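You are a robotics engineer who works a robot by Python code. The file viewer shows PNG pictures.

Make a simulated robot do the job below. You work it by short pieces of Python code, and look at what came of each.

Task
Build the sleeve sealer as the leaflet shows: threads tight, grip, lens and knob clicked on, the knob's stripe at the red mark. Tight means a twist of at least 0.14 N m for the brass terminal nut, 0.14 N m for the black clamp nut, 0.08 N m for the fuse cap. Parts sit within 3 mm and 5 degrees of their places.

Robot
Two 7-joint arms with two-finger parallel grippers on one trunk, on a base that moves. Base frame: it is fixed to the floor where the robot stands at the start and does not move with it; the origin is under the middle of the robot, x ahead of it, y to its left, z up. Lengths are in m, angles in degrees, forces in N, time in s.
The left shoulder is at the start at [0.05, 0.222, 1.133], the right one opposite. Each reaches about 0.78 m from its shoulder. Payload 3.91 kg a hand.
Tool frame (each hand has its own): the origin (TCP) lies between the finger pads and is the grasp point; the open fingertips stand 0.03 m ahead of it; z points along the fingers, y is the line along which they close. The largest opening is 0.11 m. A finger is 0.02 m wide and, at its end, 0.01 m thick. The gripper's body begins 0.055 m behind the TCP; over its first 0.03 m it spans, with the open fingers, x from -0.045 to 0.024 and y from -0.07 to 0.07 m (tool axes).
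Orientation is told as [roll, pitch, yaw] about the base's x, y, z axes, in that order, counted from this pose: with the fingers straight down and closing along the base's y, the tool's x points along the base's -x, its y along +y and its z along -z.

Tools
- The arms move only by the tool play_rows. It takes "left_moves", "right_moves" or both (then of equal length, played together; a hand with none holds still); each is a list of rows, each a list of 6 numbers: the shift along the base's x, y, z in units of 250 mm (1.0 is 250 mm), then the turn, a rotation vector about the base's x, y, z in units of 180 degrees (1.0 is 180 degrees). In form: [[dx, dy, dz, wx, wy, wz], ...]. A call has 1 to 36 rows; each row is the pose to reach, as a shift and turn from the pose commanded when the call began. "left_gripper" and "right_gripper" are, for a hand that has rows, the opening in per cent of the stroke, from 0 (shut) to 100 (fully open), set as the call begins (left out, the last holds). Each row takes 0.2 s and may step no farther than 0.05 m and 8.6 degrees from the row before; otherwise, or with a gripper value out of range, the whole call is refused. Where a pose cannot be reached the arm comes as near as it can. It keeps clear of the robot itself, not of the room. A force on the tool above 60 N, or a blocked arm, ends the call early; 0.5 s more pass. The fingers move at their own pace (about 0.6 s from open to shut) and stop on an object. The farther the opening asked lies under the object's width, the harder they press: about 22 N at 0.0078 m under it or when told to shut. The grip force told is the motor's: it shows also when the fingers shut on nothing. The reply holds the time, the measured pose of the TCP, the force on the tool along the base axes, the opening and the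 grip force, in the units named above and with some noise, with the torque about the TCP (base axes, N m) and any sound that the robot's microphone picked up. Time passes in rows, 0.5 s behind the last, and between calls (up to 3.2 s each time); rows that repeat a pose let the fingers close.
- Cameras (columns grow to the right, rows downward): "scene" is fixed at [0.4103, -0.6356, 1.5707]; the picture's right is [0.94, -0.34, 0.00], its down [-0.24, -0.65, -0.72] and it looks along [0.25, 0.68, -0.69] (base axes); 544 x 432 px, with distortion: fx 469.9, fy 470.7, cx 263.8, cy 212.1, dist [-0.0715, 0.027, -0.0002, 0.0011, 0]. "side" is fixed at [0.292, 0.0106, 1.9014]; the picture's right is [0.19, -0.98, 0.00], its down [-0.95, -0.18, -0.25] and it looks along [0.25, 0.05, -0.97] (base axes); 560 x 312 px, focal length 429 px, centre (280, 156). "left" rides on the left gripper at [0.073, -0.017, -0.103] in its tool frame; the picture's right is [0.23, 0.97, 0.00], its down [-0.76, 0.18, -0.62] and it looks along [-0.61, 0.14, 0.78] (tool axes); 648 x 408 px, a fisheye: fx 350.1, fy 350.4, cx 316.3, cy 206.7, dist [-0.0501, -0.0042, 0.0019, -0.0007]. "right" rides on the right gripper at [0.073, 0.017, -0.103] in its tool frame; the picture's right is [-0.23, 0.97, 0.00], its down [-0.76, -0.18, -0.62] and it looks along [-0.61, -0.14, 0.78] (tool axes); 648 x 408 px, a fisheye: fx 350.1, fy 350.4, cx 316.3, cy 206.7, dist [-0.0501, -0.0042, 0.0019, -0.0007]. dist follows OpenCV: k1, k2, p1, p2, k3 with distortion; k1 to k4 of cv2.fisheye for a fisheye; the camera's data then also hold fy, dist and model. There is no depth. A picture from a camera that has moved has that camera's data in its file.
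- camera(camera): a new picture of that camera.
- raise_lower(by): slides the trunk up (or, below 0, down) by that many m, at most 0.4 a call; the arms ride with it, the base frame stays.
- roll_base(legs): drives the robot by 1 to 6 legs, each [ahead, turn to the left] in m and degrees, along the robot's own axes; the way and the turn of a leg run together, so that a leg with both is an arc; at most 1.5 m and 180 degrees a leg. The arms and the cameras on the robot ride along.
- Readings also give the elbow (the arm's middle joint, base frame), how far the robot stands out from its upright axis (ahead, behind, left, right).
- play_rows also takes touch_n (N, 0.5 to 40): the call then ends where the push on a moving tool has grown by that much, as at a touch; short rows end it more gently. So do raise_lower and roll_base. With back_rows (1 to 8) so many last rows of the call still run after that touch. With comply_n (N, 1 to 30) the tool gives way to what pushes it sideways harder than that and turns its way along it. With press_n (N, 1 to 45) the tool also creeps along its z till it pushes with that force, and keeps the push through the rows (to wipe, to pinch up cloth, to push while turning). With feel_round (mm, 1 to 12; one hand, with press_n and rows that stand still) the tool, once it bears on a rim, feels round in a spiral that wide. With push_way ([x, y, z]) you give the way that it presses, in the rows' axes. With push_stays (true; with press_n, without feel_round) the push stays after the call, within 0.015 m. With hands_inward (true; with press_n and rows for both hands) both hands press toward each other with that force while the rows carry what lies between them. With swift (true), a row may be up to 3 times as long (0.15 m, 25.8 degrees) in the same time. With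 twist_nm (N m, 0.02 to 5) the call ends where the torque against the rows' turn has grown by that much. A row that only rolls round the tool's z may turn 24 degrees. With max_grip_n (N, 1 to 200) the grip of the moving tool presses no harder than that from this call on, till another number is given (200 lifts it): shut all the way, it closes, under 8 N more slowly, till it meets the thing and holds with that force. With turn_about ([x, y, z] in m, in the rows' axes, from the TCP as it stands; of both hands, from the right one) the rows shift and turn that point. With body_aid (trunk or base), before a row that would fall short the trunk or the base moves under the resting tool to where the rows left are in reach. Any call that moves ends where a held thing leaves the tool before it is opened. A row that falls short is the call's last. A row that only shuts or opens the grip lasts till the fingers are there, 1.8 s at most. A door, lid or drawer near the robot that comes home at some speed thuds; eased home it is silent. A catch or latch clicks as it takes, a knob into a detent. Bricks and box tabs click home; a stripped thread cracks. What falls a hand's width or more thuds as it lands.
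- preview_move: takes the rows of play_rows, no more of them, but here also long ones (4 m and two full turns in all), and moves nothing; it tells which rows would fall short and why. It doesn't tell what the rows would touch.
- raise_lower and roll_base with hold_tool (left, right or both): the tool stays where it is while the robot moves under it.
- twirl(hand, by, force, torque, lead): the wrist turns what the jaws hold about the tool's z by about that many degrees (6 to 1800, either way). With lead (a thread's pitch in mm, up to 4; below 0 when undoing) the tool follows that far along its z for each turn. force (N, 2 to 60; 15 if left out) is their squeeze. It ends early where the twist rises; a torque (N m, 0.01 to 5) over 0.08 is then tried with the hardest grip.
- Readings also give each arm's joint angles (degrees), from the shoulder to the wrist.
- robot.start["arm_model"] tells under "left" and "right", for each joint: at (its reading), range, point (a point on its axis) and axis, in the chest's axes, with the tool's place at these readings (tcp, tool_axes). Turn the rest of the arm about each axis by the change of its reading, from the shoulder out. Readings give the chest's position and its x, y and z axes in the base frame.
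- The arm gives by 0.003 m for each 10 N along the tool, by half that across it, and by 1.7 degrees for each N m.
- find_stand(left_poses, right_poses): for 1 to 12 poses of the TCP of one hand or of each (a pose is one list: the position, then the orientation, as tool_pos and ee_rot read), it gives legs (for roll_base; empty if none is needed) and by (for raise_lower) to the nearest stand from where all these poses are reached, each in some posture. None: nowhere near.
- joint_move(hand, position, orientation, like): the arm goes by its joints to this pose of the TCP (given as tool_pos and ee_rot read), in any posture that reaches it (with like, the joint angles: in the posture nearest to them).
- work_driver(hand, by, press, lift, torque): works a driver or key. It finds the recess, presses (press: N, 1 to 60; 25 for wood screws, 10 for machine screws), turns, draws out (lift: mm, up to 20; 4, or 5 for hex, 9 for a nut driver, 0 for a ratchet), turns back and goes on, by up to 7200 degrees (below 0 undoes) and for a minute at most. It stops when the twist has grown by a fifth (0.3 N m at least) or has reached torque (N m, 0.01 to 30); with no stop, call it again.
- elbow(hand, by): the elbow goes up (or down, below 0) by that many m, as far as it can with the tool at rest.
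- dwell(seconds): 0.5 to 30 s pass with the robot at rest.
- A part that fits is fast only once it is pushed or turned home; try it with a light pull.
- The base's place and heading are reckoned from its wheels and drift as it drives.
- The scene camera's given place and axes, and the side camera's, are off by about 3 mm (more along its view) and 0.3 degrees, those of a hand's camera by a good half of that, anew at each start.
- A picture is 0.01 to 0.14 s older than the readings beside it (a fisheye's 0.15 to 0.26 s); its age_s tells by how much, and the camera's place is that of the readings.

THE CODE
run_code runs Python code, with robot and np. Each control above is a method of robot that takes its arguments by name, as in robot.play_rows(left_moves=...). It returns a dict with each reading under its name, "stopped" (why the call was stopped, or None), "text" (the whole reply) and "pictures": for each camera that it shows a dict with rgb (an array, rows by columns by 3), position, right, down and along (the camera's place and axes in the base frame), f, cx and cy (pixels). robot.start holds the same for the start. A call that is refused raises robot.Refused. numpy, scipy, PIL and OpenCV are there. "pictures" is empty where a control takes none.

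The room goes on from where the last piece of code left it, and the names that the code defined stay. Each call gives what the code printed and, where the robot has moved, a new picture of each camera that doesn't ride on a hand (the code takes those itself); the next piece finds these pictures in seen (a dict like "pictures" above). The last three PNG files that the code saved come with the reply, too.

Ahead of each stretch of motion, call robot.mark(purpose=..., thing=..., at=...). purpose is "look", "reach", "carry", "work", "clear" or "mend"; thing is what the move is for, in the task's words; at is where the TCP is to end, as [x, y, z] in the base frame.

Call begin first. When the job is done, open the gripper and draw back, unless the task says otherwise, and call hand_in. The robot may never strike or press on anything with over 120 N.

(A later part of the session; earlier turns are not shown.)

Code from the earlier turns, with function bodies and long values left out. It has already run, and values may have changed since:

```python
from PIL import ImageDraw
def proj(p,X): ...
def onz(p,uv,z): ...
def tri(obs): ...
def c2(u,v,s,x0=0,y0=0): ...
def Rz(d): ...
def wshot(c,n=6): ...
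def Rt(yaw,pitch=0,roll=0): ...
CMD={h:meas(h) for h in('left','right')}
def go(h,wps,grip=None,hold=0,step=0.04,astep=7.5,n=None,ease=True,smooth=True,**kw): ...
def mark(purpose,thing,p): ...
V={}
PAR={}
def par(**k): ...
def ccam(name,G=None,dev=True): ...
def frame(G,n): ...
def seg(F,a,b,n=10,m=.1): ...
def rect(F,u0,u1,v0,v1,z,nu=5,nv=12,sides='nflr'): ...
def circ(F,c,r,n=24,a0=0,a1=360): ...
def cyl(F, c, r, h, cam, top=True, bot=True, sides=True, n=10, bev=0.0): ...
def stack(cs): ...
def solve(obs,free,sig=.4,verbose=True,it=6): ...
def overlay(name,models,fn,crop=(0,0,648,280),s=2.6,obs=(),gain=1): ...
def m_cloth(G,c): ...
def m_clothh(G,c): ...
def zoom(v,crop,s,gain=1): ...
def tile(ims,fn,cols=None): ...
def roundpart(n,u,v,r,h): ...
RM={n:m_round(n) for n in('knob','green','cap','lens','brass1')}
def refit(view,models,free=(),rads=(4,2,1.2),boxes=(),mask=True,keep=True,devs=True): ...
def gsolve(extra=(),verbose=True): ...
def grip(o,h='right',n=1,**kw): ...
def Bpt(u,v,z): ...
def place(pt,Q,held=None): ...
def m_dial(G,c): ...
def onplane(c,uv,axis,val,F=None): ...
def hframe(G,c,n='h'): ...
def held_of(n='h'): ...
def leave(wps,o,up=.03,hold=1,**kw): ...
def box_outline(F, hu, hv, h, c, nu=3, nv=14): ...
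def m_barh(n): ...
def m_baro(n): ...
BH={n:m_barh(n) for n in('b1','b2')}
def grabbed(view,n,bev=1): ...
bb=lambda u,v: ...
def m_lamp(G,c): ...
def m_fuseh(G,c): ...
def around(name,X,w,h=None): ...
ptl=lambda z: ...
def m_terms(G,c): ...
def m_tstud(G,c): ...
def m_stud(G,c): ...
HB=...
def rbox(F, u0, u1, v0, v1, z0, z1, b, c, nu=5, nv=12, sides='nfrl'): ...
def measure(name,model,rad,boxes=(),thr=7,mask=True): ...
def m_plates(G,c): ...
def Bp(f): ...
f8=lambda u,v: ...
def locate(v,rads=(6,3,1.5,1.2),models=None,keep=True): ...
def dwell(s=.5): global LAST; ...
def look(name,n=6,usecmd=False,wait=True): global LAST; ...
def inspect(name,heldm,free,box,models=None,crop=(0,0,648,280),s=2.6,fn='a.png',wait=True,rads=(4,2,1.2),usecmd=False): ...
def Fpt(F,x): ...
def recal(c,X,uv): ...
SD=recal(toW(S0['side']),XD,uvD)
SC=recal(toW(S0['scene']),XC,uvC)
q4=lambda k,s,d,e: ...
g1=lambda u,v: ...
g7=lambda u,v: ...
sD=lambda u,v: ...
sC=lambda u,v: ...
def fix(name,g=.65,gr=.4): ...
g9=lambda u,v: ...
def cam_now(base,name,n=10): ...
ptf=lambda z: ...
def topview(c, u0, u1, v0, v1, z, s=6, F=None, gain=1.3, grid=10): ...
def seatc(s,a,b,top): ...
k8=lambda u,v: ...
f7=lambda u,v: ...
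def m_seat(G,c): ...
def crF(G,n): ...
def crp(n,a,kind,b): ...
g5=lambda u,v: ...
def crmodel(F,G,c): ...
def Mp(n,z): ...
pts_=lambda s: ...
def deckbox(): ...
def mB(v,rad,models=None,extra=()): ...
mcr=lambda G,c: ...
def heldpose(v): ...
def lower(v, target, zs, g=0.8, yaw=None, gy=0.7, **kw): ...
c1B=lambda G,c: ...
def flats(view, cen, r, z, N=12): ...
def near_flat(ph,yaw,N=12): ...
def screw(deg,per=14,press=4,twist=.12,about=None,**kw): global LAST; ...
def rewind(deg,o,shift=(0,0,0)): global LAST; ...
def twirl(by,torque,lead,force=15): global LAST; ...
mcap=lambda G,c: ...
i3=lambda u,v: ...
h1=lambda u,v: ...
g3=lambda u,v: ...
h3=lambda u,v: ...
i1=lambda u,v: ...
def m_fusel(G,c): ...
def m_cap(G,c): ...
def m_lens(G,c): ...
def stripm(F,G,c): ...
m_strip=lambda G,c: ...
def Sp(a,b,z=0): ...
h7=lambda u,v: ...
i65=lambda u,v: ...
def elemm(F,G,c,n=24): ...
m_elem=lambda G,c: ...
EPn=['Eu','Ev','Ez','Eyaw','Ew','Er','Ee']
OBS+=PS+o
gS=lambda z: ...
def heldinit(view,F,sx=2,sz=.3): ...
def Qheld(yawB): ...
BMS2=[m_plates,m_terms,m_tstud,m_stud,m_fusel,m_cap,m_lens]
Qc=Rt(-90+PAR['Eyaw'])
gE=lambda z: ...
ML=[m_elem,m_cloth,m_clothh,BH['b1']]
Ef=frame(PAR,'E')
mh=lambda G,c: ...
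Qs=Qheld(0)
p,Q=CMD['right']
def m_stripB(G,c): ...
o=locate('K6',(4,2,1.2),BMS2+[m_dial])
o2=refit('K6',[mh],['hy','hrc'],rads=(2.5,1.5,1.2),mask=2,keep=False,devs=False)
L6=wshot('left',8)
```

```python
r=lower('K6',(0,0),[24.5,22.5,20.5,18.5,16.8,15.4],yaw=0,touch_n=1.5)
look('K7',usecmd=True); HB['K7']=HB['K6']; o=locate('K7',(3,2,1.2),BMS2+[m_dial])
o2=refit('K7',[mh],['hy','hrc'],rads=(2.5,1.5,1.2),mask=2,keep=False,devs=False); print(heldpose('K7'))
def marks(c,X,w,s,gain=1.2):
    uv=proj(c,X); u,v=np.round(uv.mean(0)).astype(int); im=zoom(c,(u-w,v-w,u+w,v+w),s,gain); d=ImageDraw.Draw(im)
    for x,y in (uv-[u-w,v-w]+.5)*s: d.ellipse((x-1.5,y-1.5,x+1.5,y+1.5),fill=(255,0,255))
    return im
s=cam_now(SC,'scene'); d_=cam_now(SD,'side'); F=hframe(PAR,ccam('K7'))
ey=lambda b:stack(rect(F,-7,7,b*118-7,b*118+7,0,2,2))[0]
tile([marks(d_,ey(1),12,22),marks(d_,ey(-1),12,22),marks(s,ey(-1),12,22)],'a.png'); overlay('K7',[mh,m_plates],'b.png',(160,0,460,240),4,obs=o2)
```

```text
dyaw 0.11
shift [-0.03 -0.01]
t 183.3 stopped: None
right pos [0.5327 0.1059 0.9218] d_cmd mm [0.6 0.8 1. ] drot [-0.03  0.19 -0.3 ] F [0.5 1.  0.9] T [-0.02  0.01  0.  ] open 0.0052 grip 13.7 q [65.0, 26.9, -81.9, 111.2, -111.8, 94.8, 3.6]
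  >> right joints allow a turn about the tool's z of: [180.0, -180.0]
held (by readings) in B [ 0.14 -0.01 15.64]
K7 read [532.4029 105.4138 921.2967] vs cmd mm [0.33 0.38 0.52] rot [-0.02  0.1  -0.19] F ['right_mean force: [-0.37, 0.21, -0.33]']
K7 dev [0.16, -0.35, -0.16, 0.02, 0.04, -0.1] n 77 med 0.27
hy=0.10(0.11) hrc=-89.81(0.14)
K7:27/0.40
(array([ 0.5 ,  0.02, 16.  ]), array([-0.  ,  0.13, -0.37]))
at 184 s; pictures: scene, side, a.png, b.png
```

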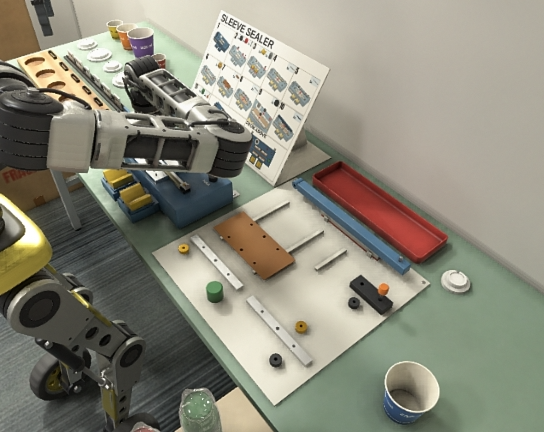

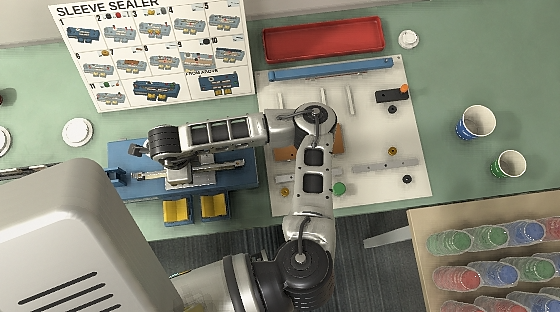

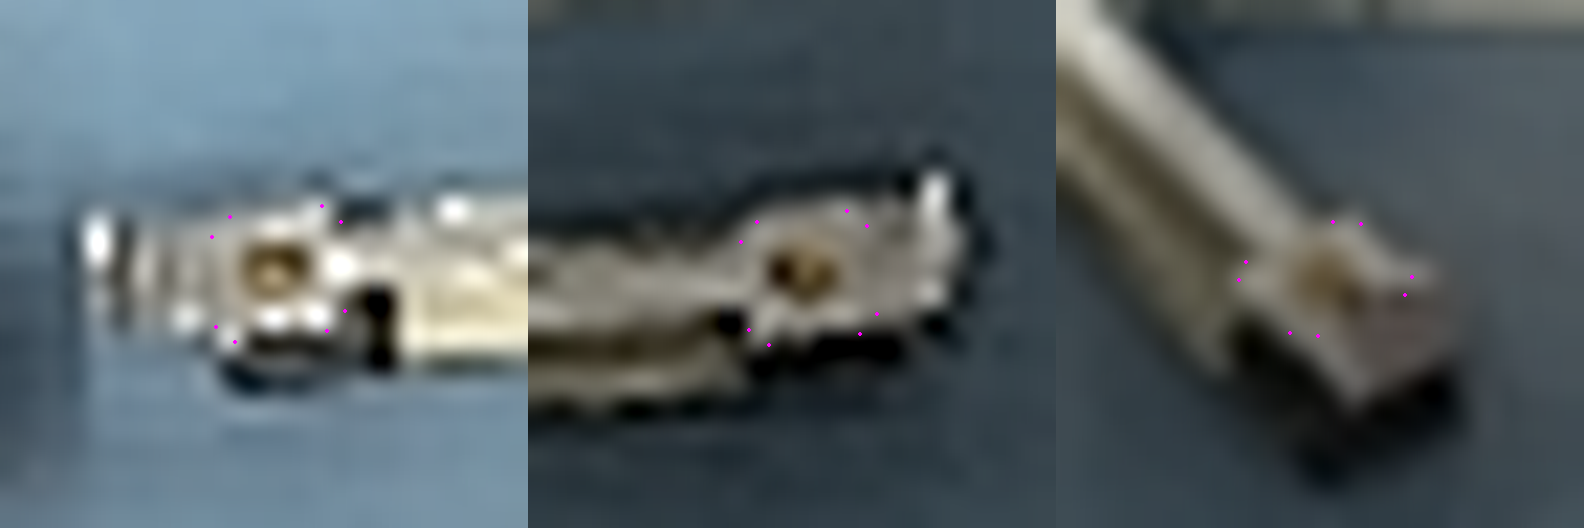

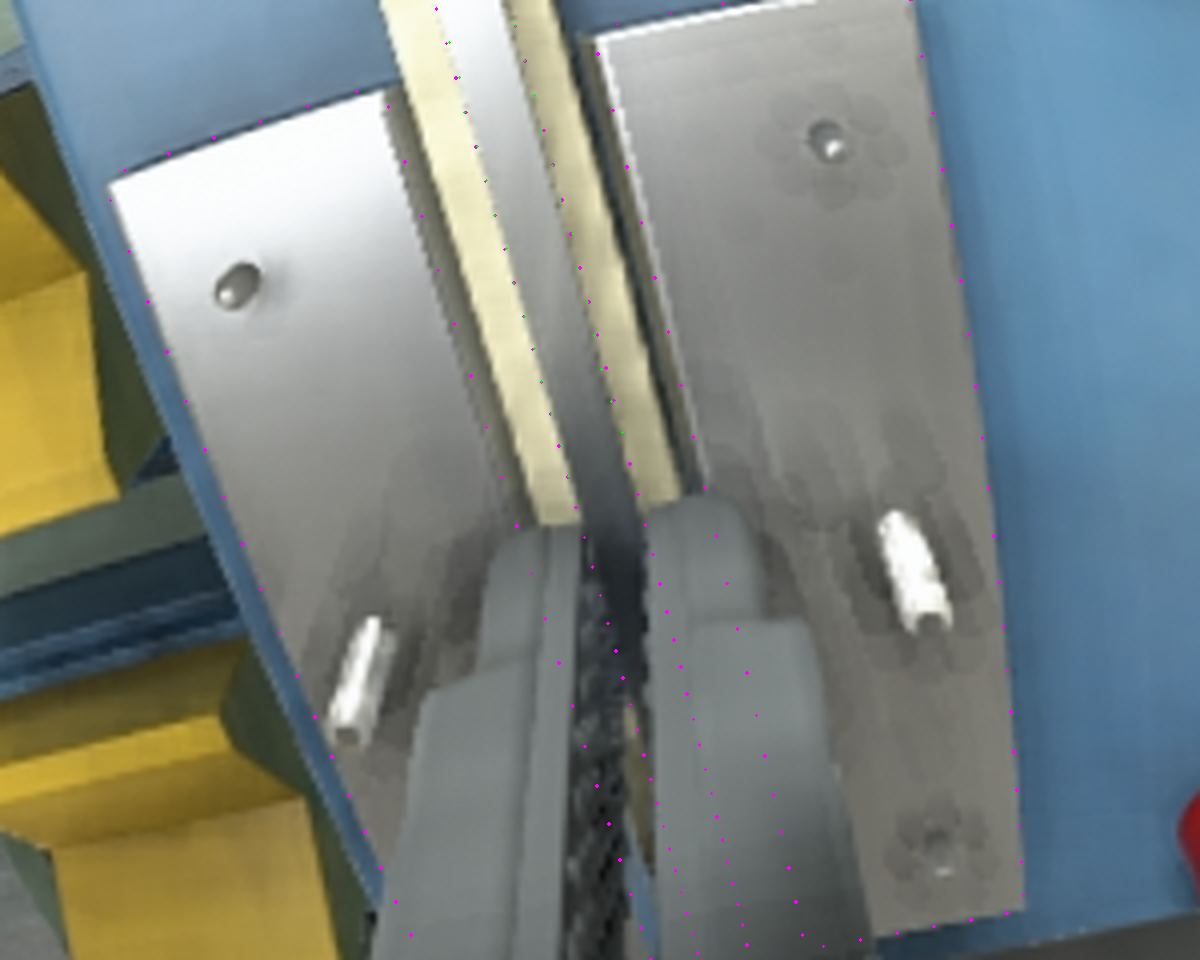

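```python
def toE(X): F=frame(PAR,'E'); return (F[1].T@(np.array(X)*1e3-F[0])).round(1)
H1_=lambda u,v:(ccam('H1'),c2(u,v,7,420,60)); G1_=lambda u,v:(ccam('G1'),c2(u,v,11,225,0)); H3_=lambda u,v:(ccam('H3'),c2(u-770,v,11,65,20))
X,e=tri([H1_(510,872),G1_(548,425),H3_(1185,140)]); print('top far',toE(X),e)
X,e=tri([G1_(280,470),H3_(1280,412)]); print('top near',toE(X),e)
print('base far',onplane(*H1_(460,777),2,0,frame(PAR,'E')),'H3 base',onplane(*H3_(1430,322),2,-1,frame(PAR,'E')))
par(tbv=(131,2),tbh=(10,3),tbw=(6,1))
def m_tab(F,G): return [seg(F,(-G['tbw'],b*G['tbv'],z),(G['tbw'],b*G['tbv'],z),3,0) for b in(1,-1) for z in(0,G['tbh'])]
mt=lambda G,c:m_tab(frame(G,'E'),G)
tile([overlay(v,[mt,m_elem],None,around(v,Fpt(frame(PAR,'E'),(0,b*126,4)),32),8,gain=1.2) for v,b in(('H1',-1),('G1',-1),('H3',-1),('I1',-1),('I3',1),('G3',1))],'a.png',3)
```

```text
top far [   6.6 -134.3   10.5] [[0.2, -0.3], [-1.0, 0.3], [-0.0, -0.9]]
top near [  -5.4 -133.1    9.3] [[-0.6, 0.0], [-0.0, -0.6]]
base far [   6.7507 -133.6308    0.    ] H3 base [  -5.451 -134.371   -1.   ]
at 184 s; pictures: a.png
```

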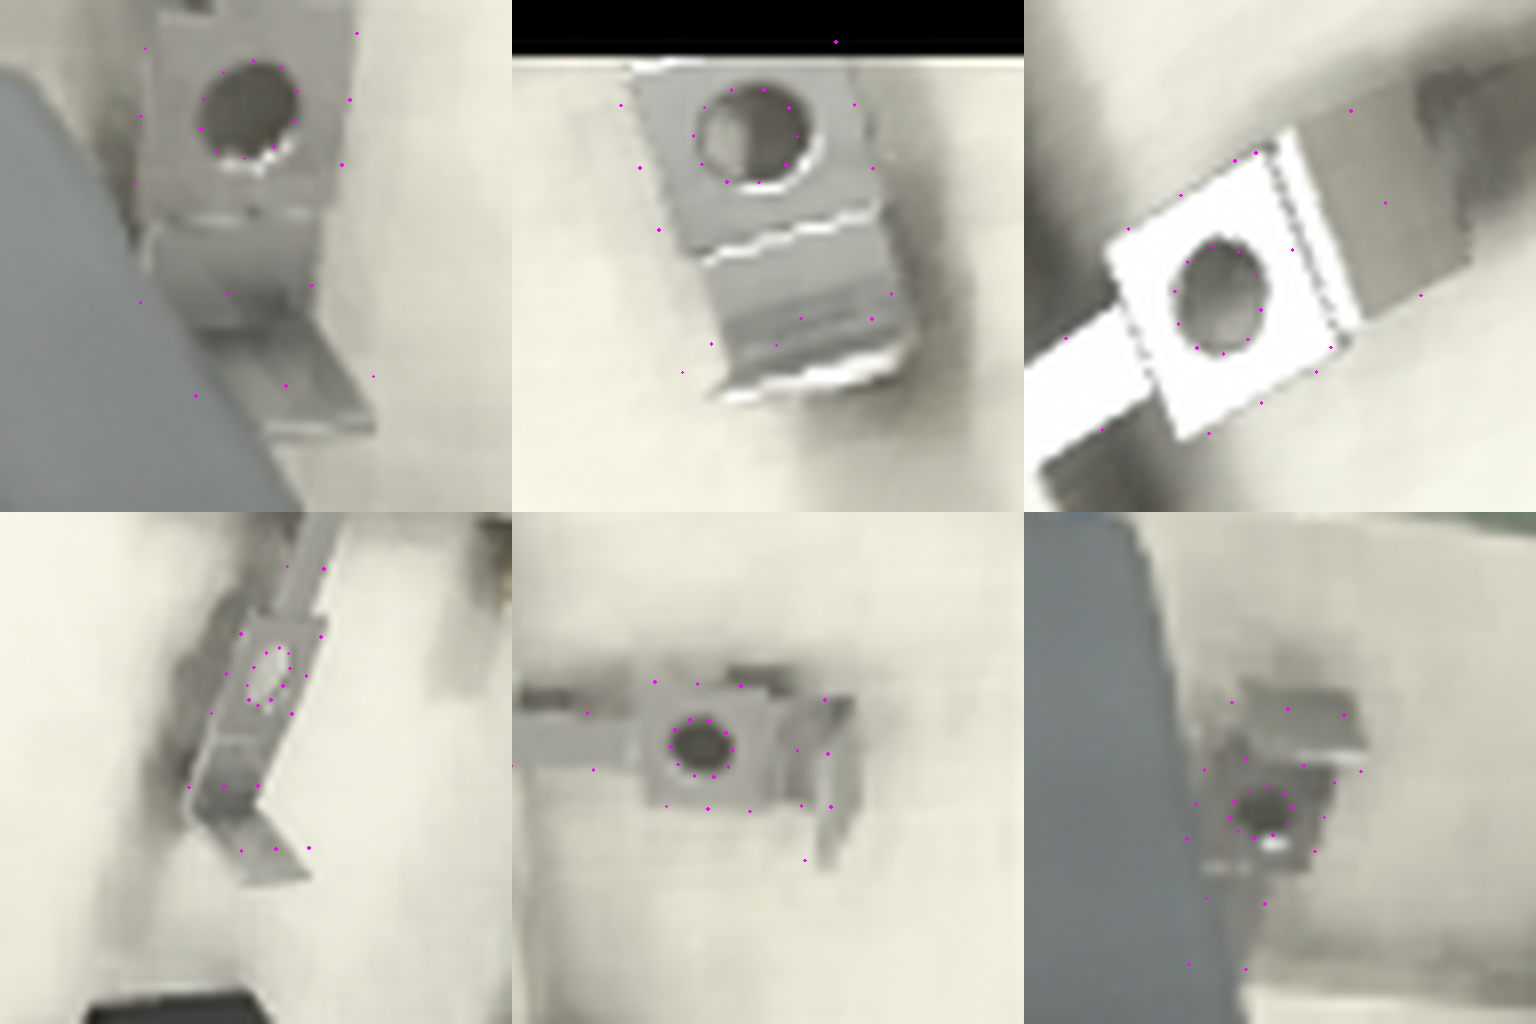

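```python
PAR.update(tbv=134,tbh=10)
roundpart('brass1',460.5,-120.5,10.4,11); roundpart('brass2',532,-409,10.4,11); roundpart('black1',455,-431.4,11,11); roundpart('black2',645,-430,11,11)
par(nr=(10.3,1),nh=(11,2),kr=(11,1),kh=(11,2),nhr=(2.9,.6))
def nutm(F,r,h,G,c): return cyl(F,(0,0,0),r,h,c,bev=.6,n=14,sides=False)+[circ(F,(0,0,h),G['nhr'],8)]
def m_nut(n):
    k='n' if n.startswith('brass') else 'k'
    return lambda G,c:nutm((np.array([G[n+'u'],G[n+'v'],G['Mz']]),np.eye(3)),G[k+'r'],G[k+'h'],G,c)
NM={n:m_nut(n) for n in('brass1','brass2','black1','black2')}
NV=[('brass1',v) for v in('K1','K2','K3','G3','I6','H4','F3')]+[('brass2',v) for v in('G1','G2','K2')]+[('black1',v) for v in('G1','K2','E2')]+[('black2',v) for v in('H3','K1')]
for rad in(2,1.2,1.2):
    o=[measure(v,NM[n],rad,mask=2,thr=10) for n,v in NV]; o=[x for x in o if x['ok'].sum()>2]
    solve(o,[n+a for n in NM for a in 'uv']+['nr','nh','kr','kh','nhr'],verbose=rad<2)
tile([overlay(v,[NM[n]],None,around(v,Mp(n,5),32),6,gain=1.3,obs=o) for n,v in[('brass1','K2'),('brass1','K3'),('brass1','H4'),('brass1','I6'),('brass2','G1'),('brass2','G2'),('black1','G1'),('black2','H3')]],'a.png',4)
```

```text
brass1u=460.36(0.04) brass1v=-119.96(0.04) brass2u=532.82(0.09) brass2v=-408.57(0.08) black1u=455.36(0.10) black1v=-431.88(0.11) black2u=645.44(0.06) black2v=-430.12(0.05) nr=10.49(0.04) nh=12.39(0.07) kr=10.52(0.04) kh=12.04(0.09) nhr=2.47(0.04)
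K1:36/0.33  K2:19/0.27  K3:24/0.30  G3:26/0.28  I6:24/0.26  H4:31/0.53  F3:18/0.36  G1:29/0.20  G2:30/0.50  K2:12/0.35  G1:28/0.20  K2:28/0.13  E2:5/0.25  H3:27/0.45  K1:28/0.17
brass1u=460.32(0.04) brass1v=-119.83(0.04) brass2u=533.04(0.09) brass2v=-408.47(0.08) black1u=455.42(0.10) black1v=-431.90(0.10) black2u=645.46(0.06) black2v=-430.14(0.05) nr=10.53(0.04) nh=12.50(0.06) kr=10.50(0.04) kh=12.06(0.09) nhr=2.52(0.04)
K1:36/0.30  K2:25/0.28  K3:30/0.43  G3:26/0.27  I6:23/0.16  H4:33/0.50  F3:18/0.26  G1:29/0.24  G2:31/0.57  K2:10/0.50  G1:30/0.21  K2:28/0.13  E2:6/0.29  H3:28/0.44  K1:28/0.16
at 184 s; pictures: a.png
```

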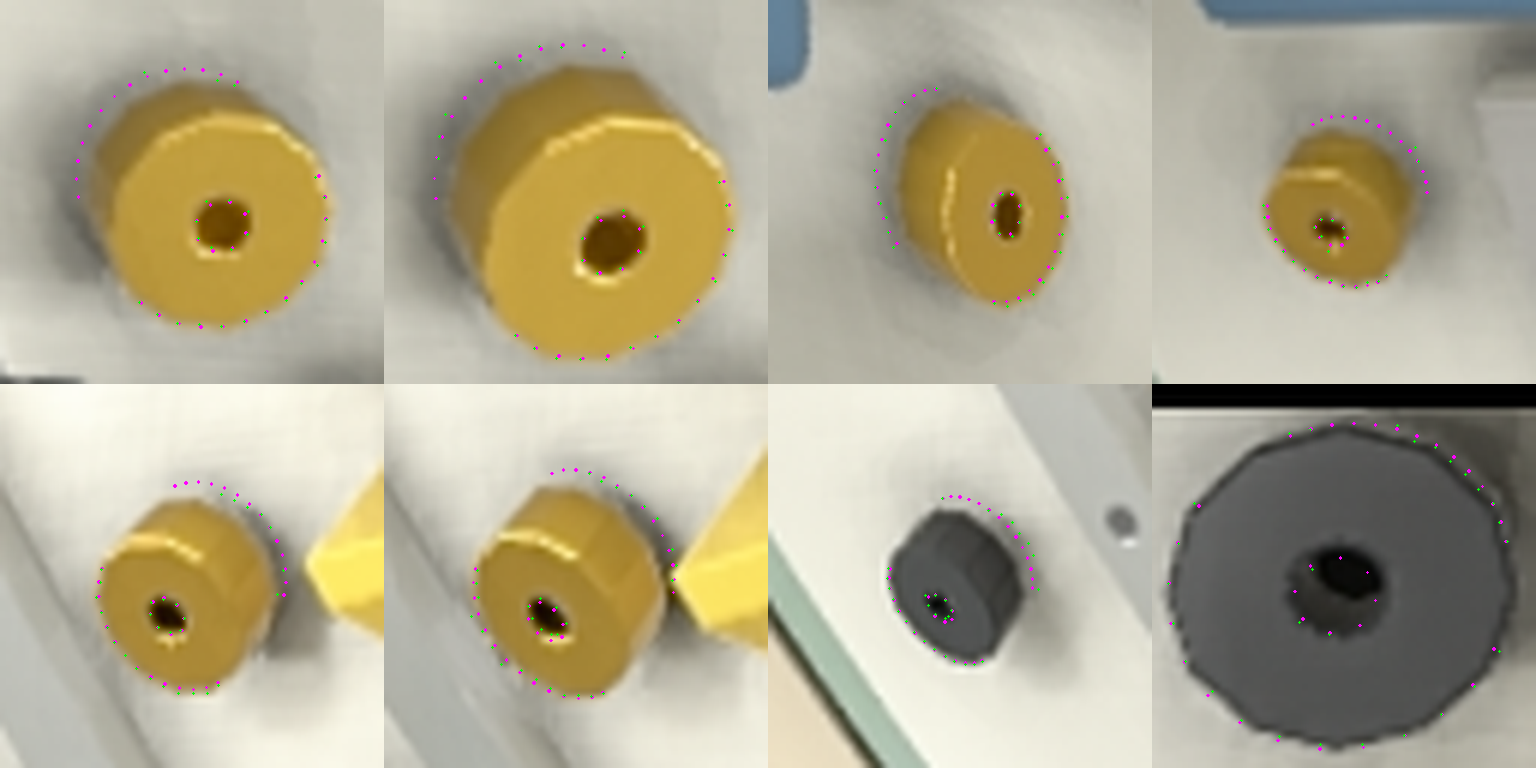

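```python
par(nb=(3.5,1.5),kb=(3.5,1.5))
def nutm(F,r,h,b,G,c): return cyl(F,(0,0,b),r,h-b,c,bev=.6,n=14,sides=False)+[circ(F,(0,0,h),G['nhr'],8)]
def m_nut(n):
    k='n' if n.startswith('brass') else 'k'
    return lambda G,c:nutm((np.array([G[n+'u'],G[n+'v'],G['Mz']]),np.eye(3)),G[k+'r'],G[k+'h'],G[k+'b'],G,c)
NM={n:m_nut(n) for n in('brass1','brass2','black1','black2')}
for rad in(2,1.2,1.2):
    o=[measure(v,NM[n],rad,mask=2,thr=10) for n,v in NV]; o=[x for x in o if x['ok'].sum()>2]
    solve(o,[n+a for n in NM for a in 'uv']+['nr','nh','kr','kh','nhr','nb','kb'],verbose=False)
print({k:round(PAR[k],2) for k in['nr','nh','nb','kr','kh','kb','nhr']}); OBS+=o
phs=[flats(v,Mp('brass1',0),PAR['nr']-.1,PAR['Mz']+PAR['nh']-.3) for v in('K2','K3','K1')]
y=near_flat(phs[1],-15); print(y); Qc=Rt(y); fix('K7',.6,0)
mark('reach','brass terminal nut',Mp('brass1',37.5))
leave([((0.515,0.0,0.958),Rt(-62)),(Mp('brass1',100)+[.018,.008,0],Rt(y-14)),(Mp('brass1',62),Qc)],.016,up=.032,hold=0,max_grip_n=200)
look('N1',usecmd=True); ML=[NM['brass1'],BH['b1'],RM['green'],m_cloth]; o=refit('N1',ML,rads=(3,2,1.2))
overlay('N1',ML,'a.png',obs=o)
d_=cam_now(SD,'side'); s=cam_now(SC,'scene'); tile([zoom(d_,(100,120,265,200),6),zoom(s,(100,110,265,200),6)],'b.png',1)
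```

```text
{'nr': 10.7, 'nh': 12.4, 'nb': 3.72, 'kr': 10.49, 'kh': 12.03, 'kb': 2.68, 'nhr': 2.54}
r 10.28 amp 0.141 flat normal at 16.4
r 10.49 amp 0.086 flat normal at 14.0
r 10.7 amp 0.084 flat normal at 17.9
-16.032610594957475
fix K7 [532.5657 105.0687 921.1399] vs cmd mm [0.49 0.03 0.37] rot [-0.    0.13 -0.29]
t 187.3 stopped: None
right pos [ 0.46   -0.1206  0.885 ] d_cmd mm [-0.2 -1.  -0.5] drot [-0.02 -0.41 -0.37] F [-0.5  0.7  0.1] T [ 0.02 -0.02  0.01] open 0.0162 grip 0.1 q [53.7, 78.0, -89.0, 140.5, -122.5, 74.6, -84.9]
  >> right joints allow a turn about the tool's z of: [260.0, -90.0]
N1 read [ 460.0656 -120.2205  884.7709] vs cmd mm [-0.16 -0.64 -0.73] rot [ 0.01 -0.16 -0.09] F ['right_mean force: [-0.33, 0.07, 0.07]']

N1:27/0.21  N1:10/0.33  N1:30/0.18
N1 dev [0.35, 0.17, -0.56, 0.08, -0.01, -0.01]
at 188 s; pictures: scene, side, a.png, b.png
```

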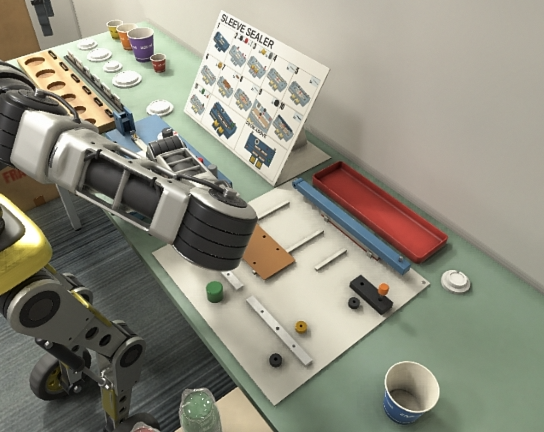

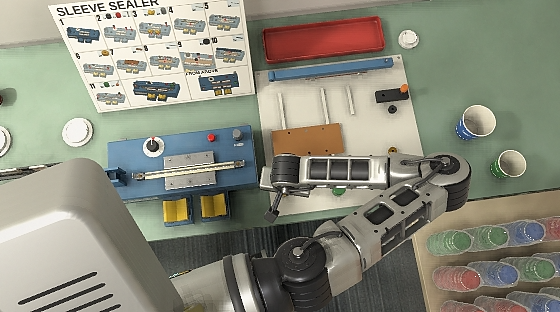

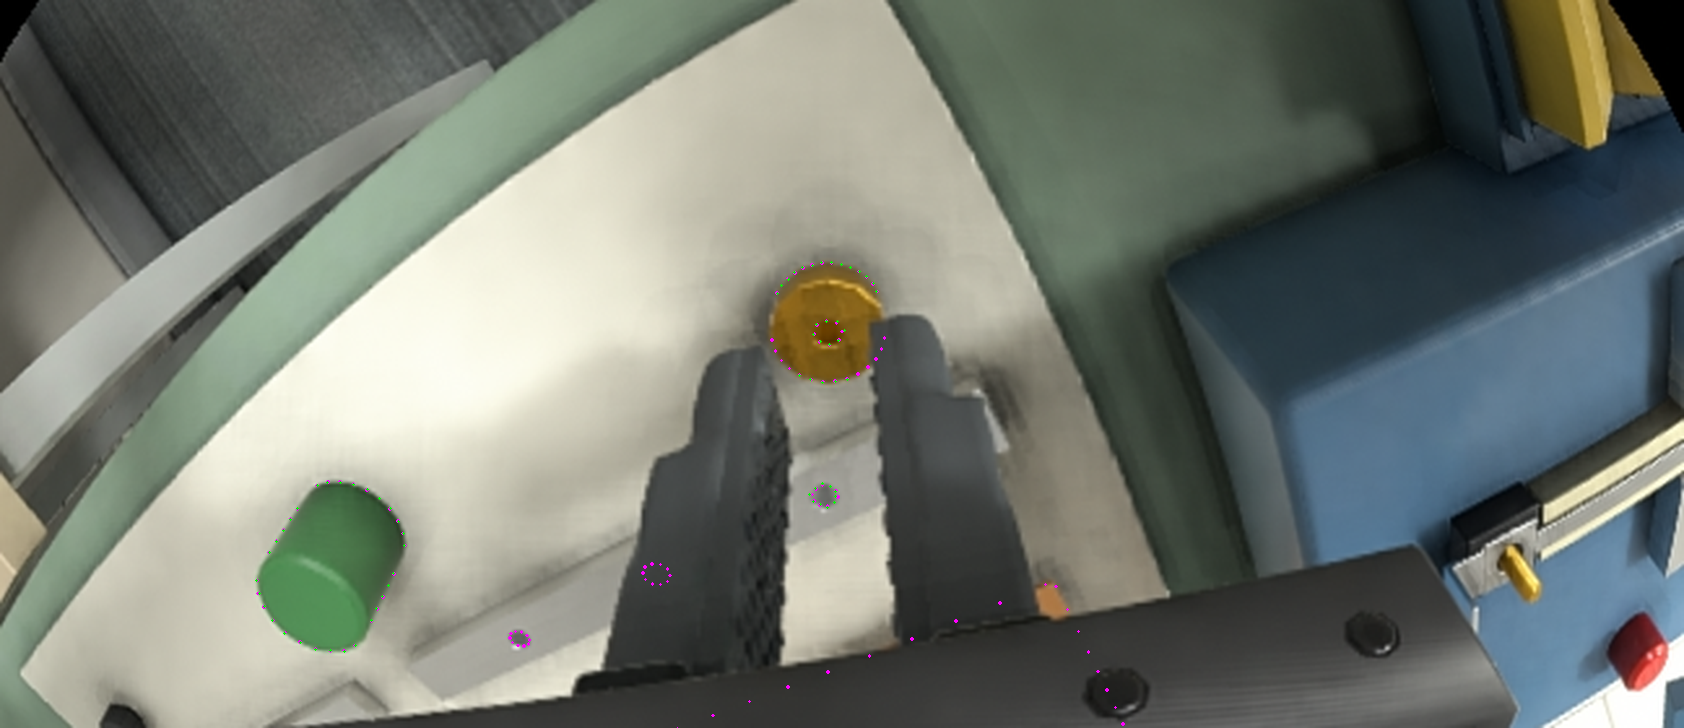

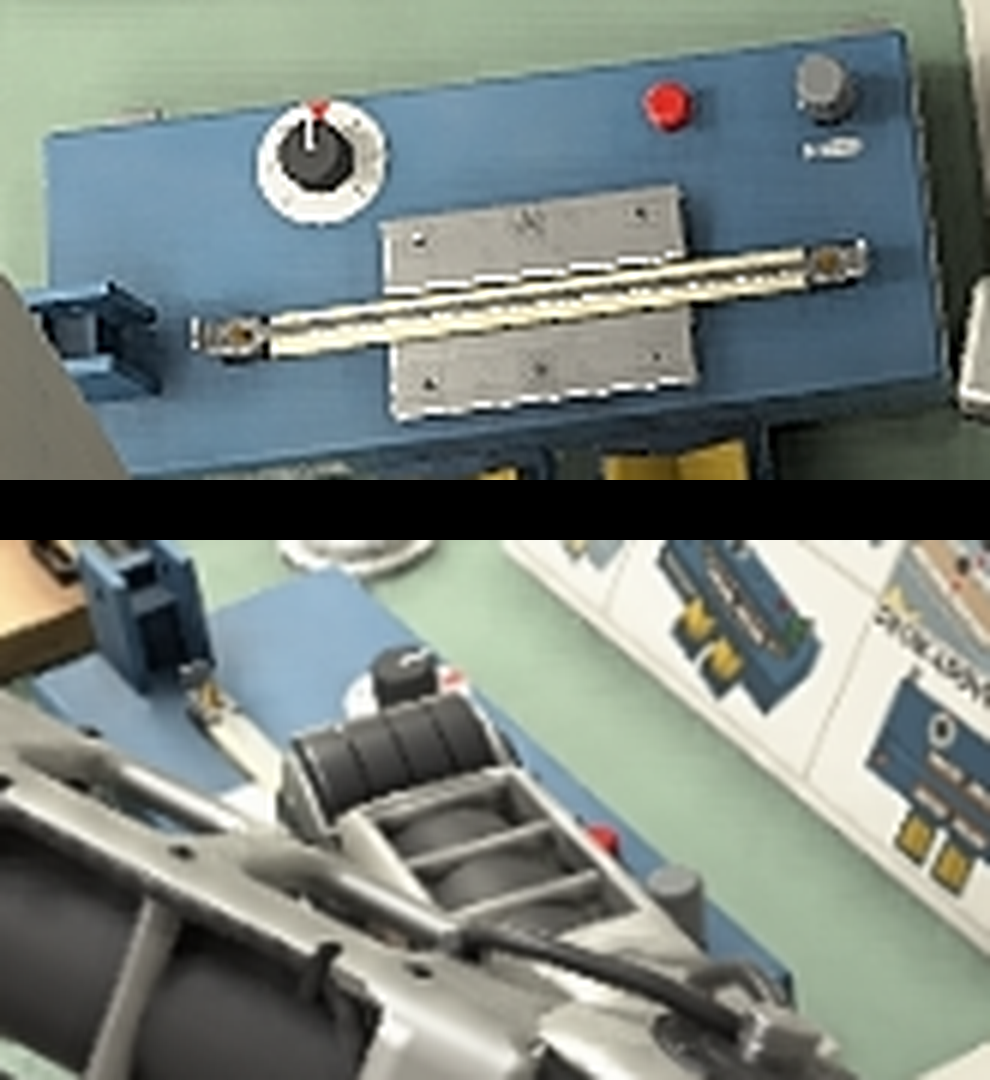

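```python
fix('N1'); 
go('right',[(Mp('brass1',37.3),Qc)],grip=.032,step=.008); grip(0)
look('N2',usecmd=True); o=refit('N2',ML[1:],rads=(3,2,1.2))
def grabnut(view,n):
    k='n' if n.startswith('brass') else 'k'
    p,Q=ccam(view)['T']; h=Q.T@(Mp(n,0)-p)*1e3; print('expected',h.round(2))
    par(hx=(h[0],2),hy=(0,1),hz_=(h[2],.25),hra=(0,.1),hrb=(0,.1),hrc=(0,.1)); m=lambda G,c:nutm(hframe(G,c),G[k+'r'],G[k+'h'],G[k+'b'],G,c)
    return m,refit(view,[m],['hx','hy','hz_'],rads=(3.5,2,1.2),mask=1,keep=False,devs=False)
mh,o2=grabnut('N2','brass1'); HELD=held_of()
overlay('N2',ML[1:]+[mh],'a.png',(220,70,420,230),6,obs=o+o2)
```

```text
fix N1 [ 460.4117 -120.0537  884.2128] vs cmd mm [ 0.18 -0.47 -1.29] rot [ 0.09 -0.17 -0.1 ]
t 189.1 stopped: None
right pos [ 0.4608 -0.1195  0.8605] d_cmd mm [ 0.5  0.  -0.3] drot [ 0.01 -0.32 -0.27] F [-0.4  0.8  0.2] T [-0.01  0.03  0.  ] open 0.0322 grip 0.0 q [51.0, 75.9, -90.7, 137.3, -126.3, 72.0, -84.4]
  >> right joints allow a turn about the tool's z of: [260.0, -90.0]
t 189.7 stopped: None
right pos [ 0.4608 -0.1195  0.8604] d_cmd mm [ 0.5  0.  -0.4] drot [ 0.01 -0.32 -0.27] F [-0.5  0.3  0.2] T [-0.02  0.03 -0.02] open 0.0207 grip 21.7 q [50.9, 75.9, -90.7, 137.3, -126.3, 72.0, -84.4]
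  >> left_mean force: [0.55, 0.02, -0.04]
  >> right_mean force: [0.04, 0.12, -0.02]
  >> right joints allow a turn about the tool's z of: [260.0, -90.0]
N2 read [ 460.5672 -119.6038  860.1774] vs cmd mm [ 0.34 -0.02 -0.62] rot [-0.   -0.17 -0.09] F ['right_mean force: [0.02, 0.18, -0.01]']

N2:10/0.13  N2:23/0.07
N2 dev [-0.02, -0.32, 0.49, -0.0, -0.02, -0.04]
expected [ 0.52  0.21 37.17]
hx=0.50(0.13) hy=0.21(0.07) hz_=37.15(0.23)
N2:27/0.31
at 190 s; pictures: scene, side, a.png
```

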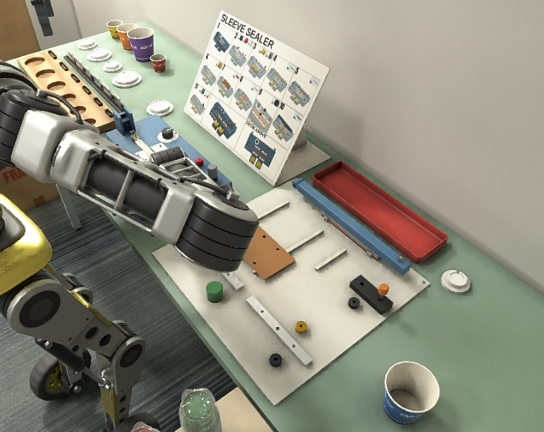

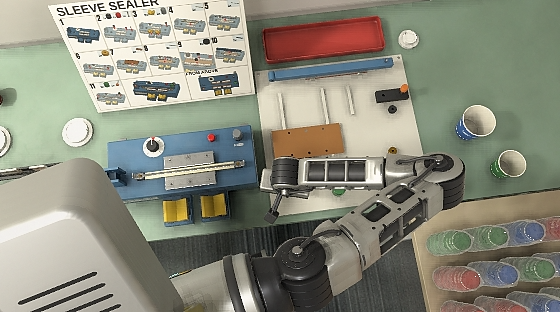

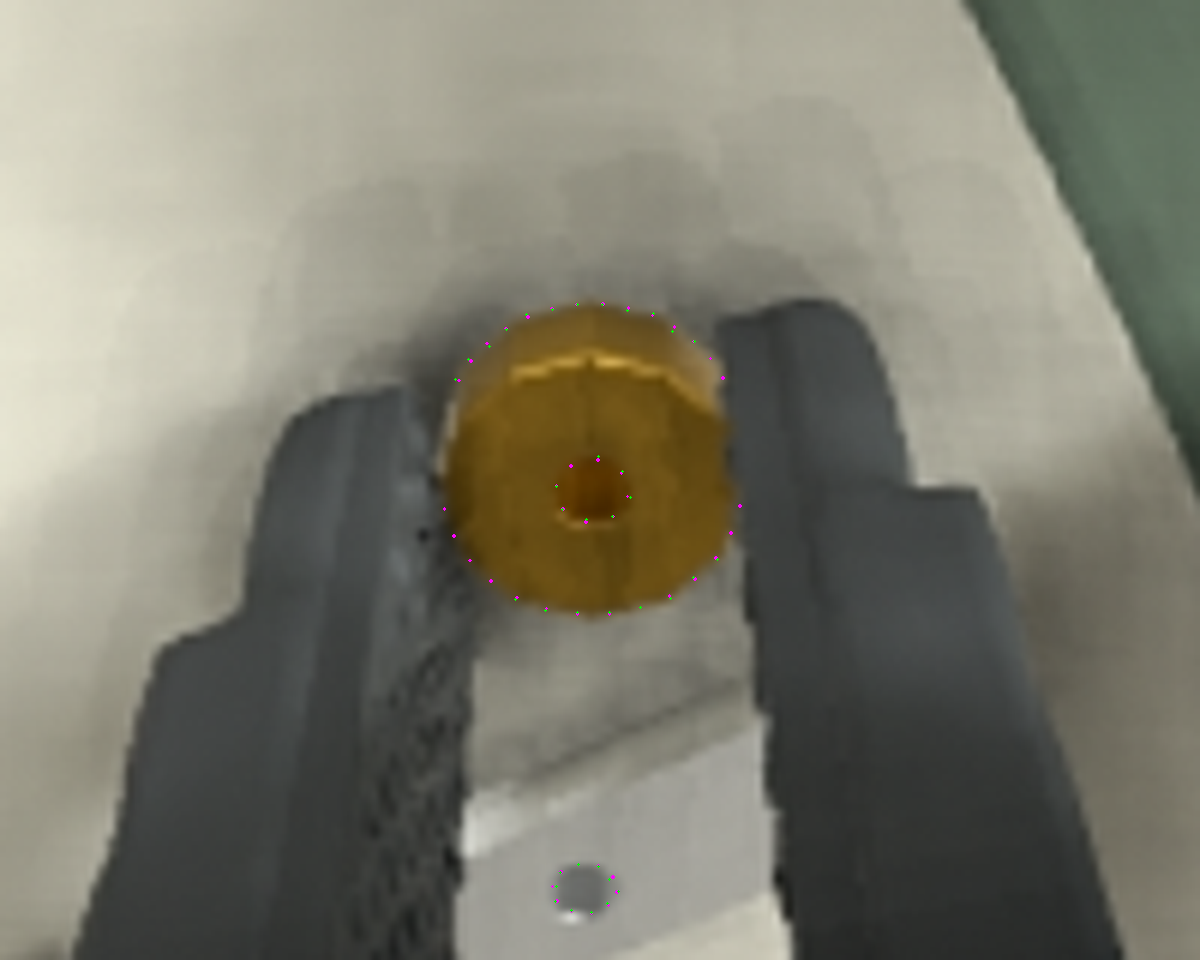

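```python
import inspect as _insp
fix('N2',.5,0)
p,Q=CMD['right']; Qn=Rt(55); tgt=place(Bpt(0,118,27),Qn)
print(HELD,tgt[0],HB.get('N2'))
mark('carry','brass terminal nut',tgt[0])
r=go('right',[(p+[0.002,0,.035],Q),(np.array([.50,-.07,.955]),Rt(-8)),(np.array([.525,.13,.962]),Rt(35)),(tgt[0]+[0,-.004,.010],Rt(52)),tgt])
NBOX=(np.array([-11,-11,24.5]),np.array([11,11,37.3]))
print(type(HB['N2']) if 'N2' in HB else None, list(HB.items())[-1])
inspect('N3',[mh],['hx','hy'],NBOX,usecmd=True)
```

```text
fix N2 [ 460.5504 -119.9198  860.6666] vs cmd mm [ 0.32 -0.34 -0.13] rot [-0.   -0.19 -0.13]
[0.0005 0.0002 0.0371] [0.5317 0.2235 0.9433] None
t 193.5 stopped: None
right pos [0.5316 0.2254 0.9478] d_cmd mm [-0.1  1.9  4.5] drot [ 0.21 -0.39 -0.  ] F [ 0.5  0.7 -0.9] T [-0.02 -0.02 -0.02] open 0.0207 grip 22.0 q [76.1, 4.8, -88.2, 90.6, -104.1, 90.5, -137.6]
  >> right joints allow a turn about the tool's z of: [320.0, -30.0]
None ('K7', ((-135, -4, 25), (135, 4, 27.5)))
N3 read [531.5088 224.2828 945.4392] vs cmd mm [-0.21  0.78  2.13] rot [ 0.12 -0.17 -0.01] F ['right_mean force: [0.07, 0.24, -0.47]']
N3 dev [0.3, -0.34, 0.71, 0.02, -0.04, -0.13] n 87 med 0.23
hx=0.53(0.05) hy=0.12(0.08)
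N3:27/0.37
held in B [  0.27 118.45  29.84] tcp in B [  0.55 118.72  66.99]
at 194 s; pictures: scene, side, a.png
```

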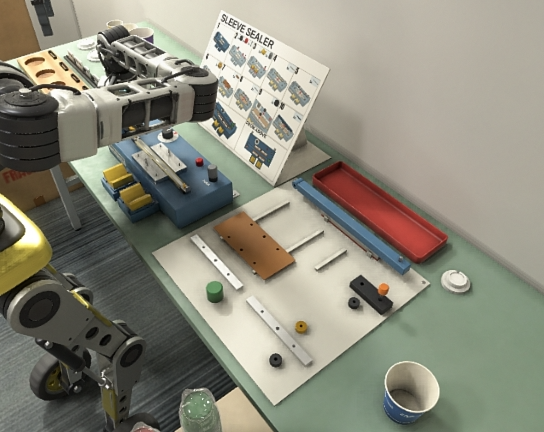

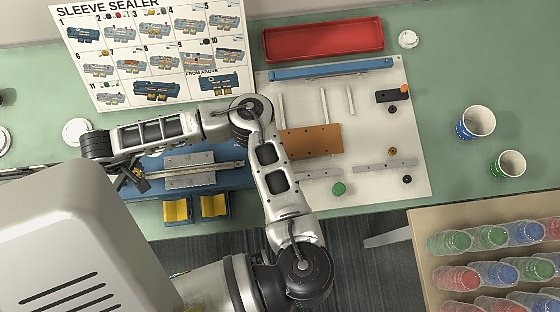

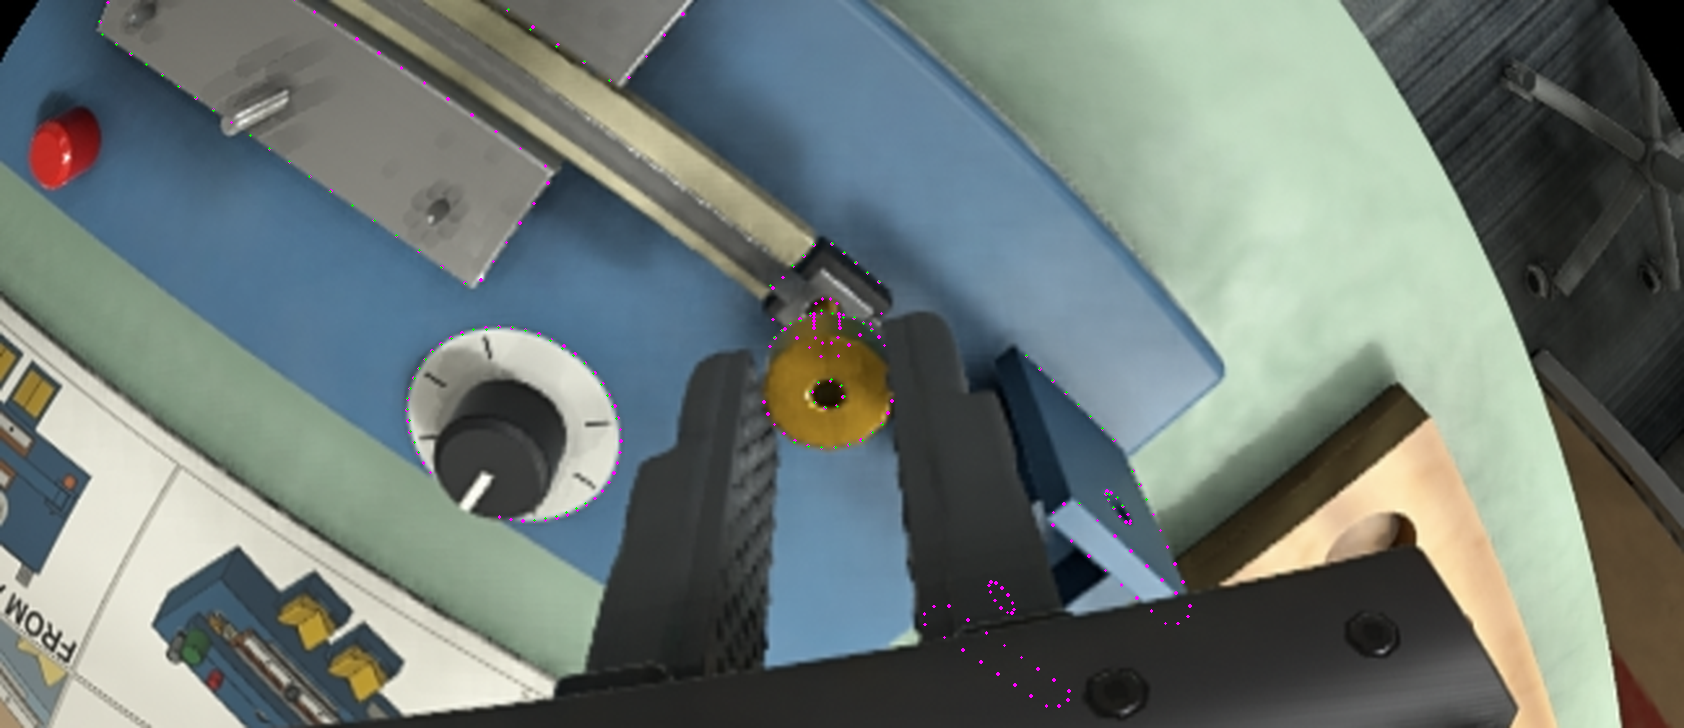

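```python
inspect('N4',[mh],['hx','hy'],NBOX,fn=None)
print({k:round(PAR[k],2) for k in PAR if k[0] in 'tT' and '.' not in k})
```

```text
N4 read [531.4961 224.6218 946.4935] vs cmd mm [-0.23  1.12  3.18] rot [ 0.18 -0.25 -0.03] F ['right_mean force: [-0.14, -0.06, 0.0]']
N4 dev [0.22, -1.0, -0.38, 0.05, 0.01, -0.12] n 85 med 0.23
hx=0.52(0.05) hy=0.16(0.08)
N4:26/0.38
held in B [  0.18 118.22  29.8 ] tcp in B [  0.46 118.4   66.95]
{'tv': 118.12, 'ts': 8.82, 'tb': 1.01, 'tsr': 2.42, 'tsh': 20.06, 'Tu': 0.0, 'Tv': 0.0, 'Tyaw': 0.0, 'tbv': 134, 'tbh': 10, 'tbw': 6.0}
at 194 s; pictures: scene, side
```

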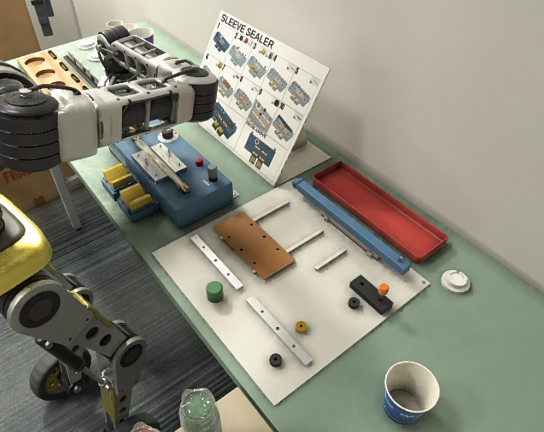

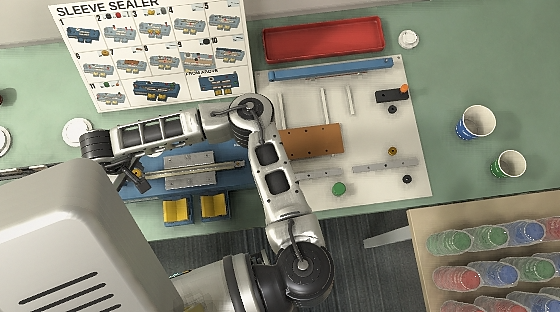

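```python
print([ (j['range']) for j in robot.start['arm_model']['right']['joints']] if 'joints' in robot.start['arm_model']['right'] else robot.start['arm_model']['right'])
r=lower('N4',(0,118.1),[27.5,25.2,23.5],touch_n=2)
inspect('N5',[mh],['hx','hy'],NBOX,crop=(220,60,420,220),s=5)
```

```text
{'at': [124.07, 38.5, -81.28, 95.59, -57.82, 115.16, -113.42], 'range': [[-66.0, 170.0], [-23.0, 147.0], [-147.0, 147.0], [2.0, 144.0], [-164.0, 164.0], [-115.0, 115.0], [-172.0, 172.0]], 'point': [[0.05, -0.1578, 0.0], [0.05, -0.2222, 0.0], [0.1079, -0.2778, 0.0391], [0.2514, -0.392, 0.1399], [0.2983, -0.3264, 0.1887], [0.3687, -0.1637, 0.272], [0.3687, -0.1637, 0.217]], 'axis': [[0.0, -1.0, 0.0], [0.5602, 0.0, -0.8284], [0.6483, -0.6226, 0.4384], [-0.6318, -0.1186, 0.766], [0.3597, 0.8305, 0.4253], [-0.9176, 0.3974, -0.0001], [0.0001, 0.0001, -1.0]], 'slides': [False, False, False, False, False, False, False], 'tcp': [0.3688, -0.1637, 0.082], 'tool_axes': [[-1.0, 0.0, -0.0001], [0.0, 1.0, 0.0001], [0.0001, 0.0001, -1.0]]}
shift [-0.14 -0.1 ]
t 195.4 stopped: None
right pos [0.5311 0.2236 0.94  ] d_cmd mm [-0.5  0.2  3. ] drot [ 0.19 -0.25 -0.  ] F [-0.6  0.1 -0.7] T [ 0.05 -0.04 -0.02] open 0.0207 grip 22.1 q [75.5, 5.0, -88.8, 90.6, -104.7, 89.9, -137.4]
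  >> right joints allow a turn about the tool's z of: [320.0, -30.0]
held (by readings) in B [ -0.11 117.86  20.7 ]
N5 read [531.2553 223.3961 939.4783] vs cmd mm [-0.33 -0.01  2.47] rot [ 0.21 -0.26 -0.02] F ['right_mean force: [0.08, 0.19, -0.49]']
N5 dev [0.09, -0.57, -0.11, 0.02, 0.02, -0.11] n 79 med 0.19
hx=0.63(0.05) hy=-0.04(0.07)
N5:28/0.37
held in B [ -0.1  117.22  23.05] tcp in B [  0.08 117.61  60.2 ]
at 196 s; pictures: scene, side, a.png
```

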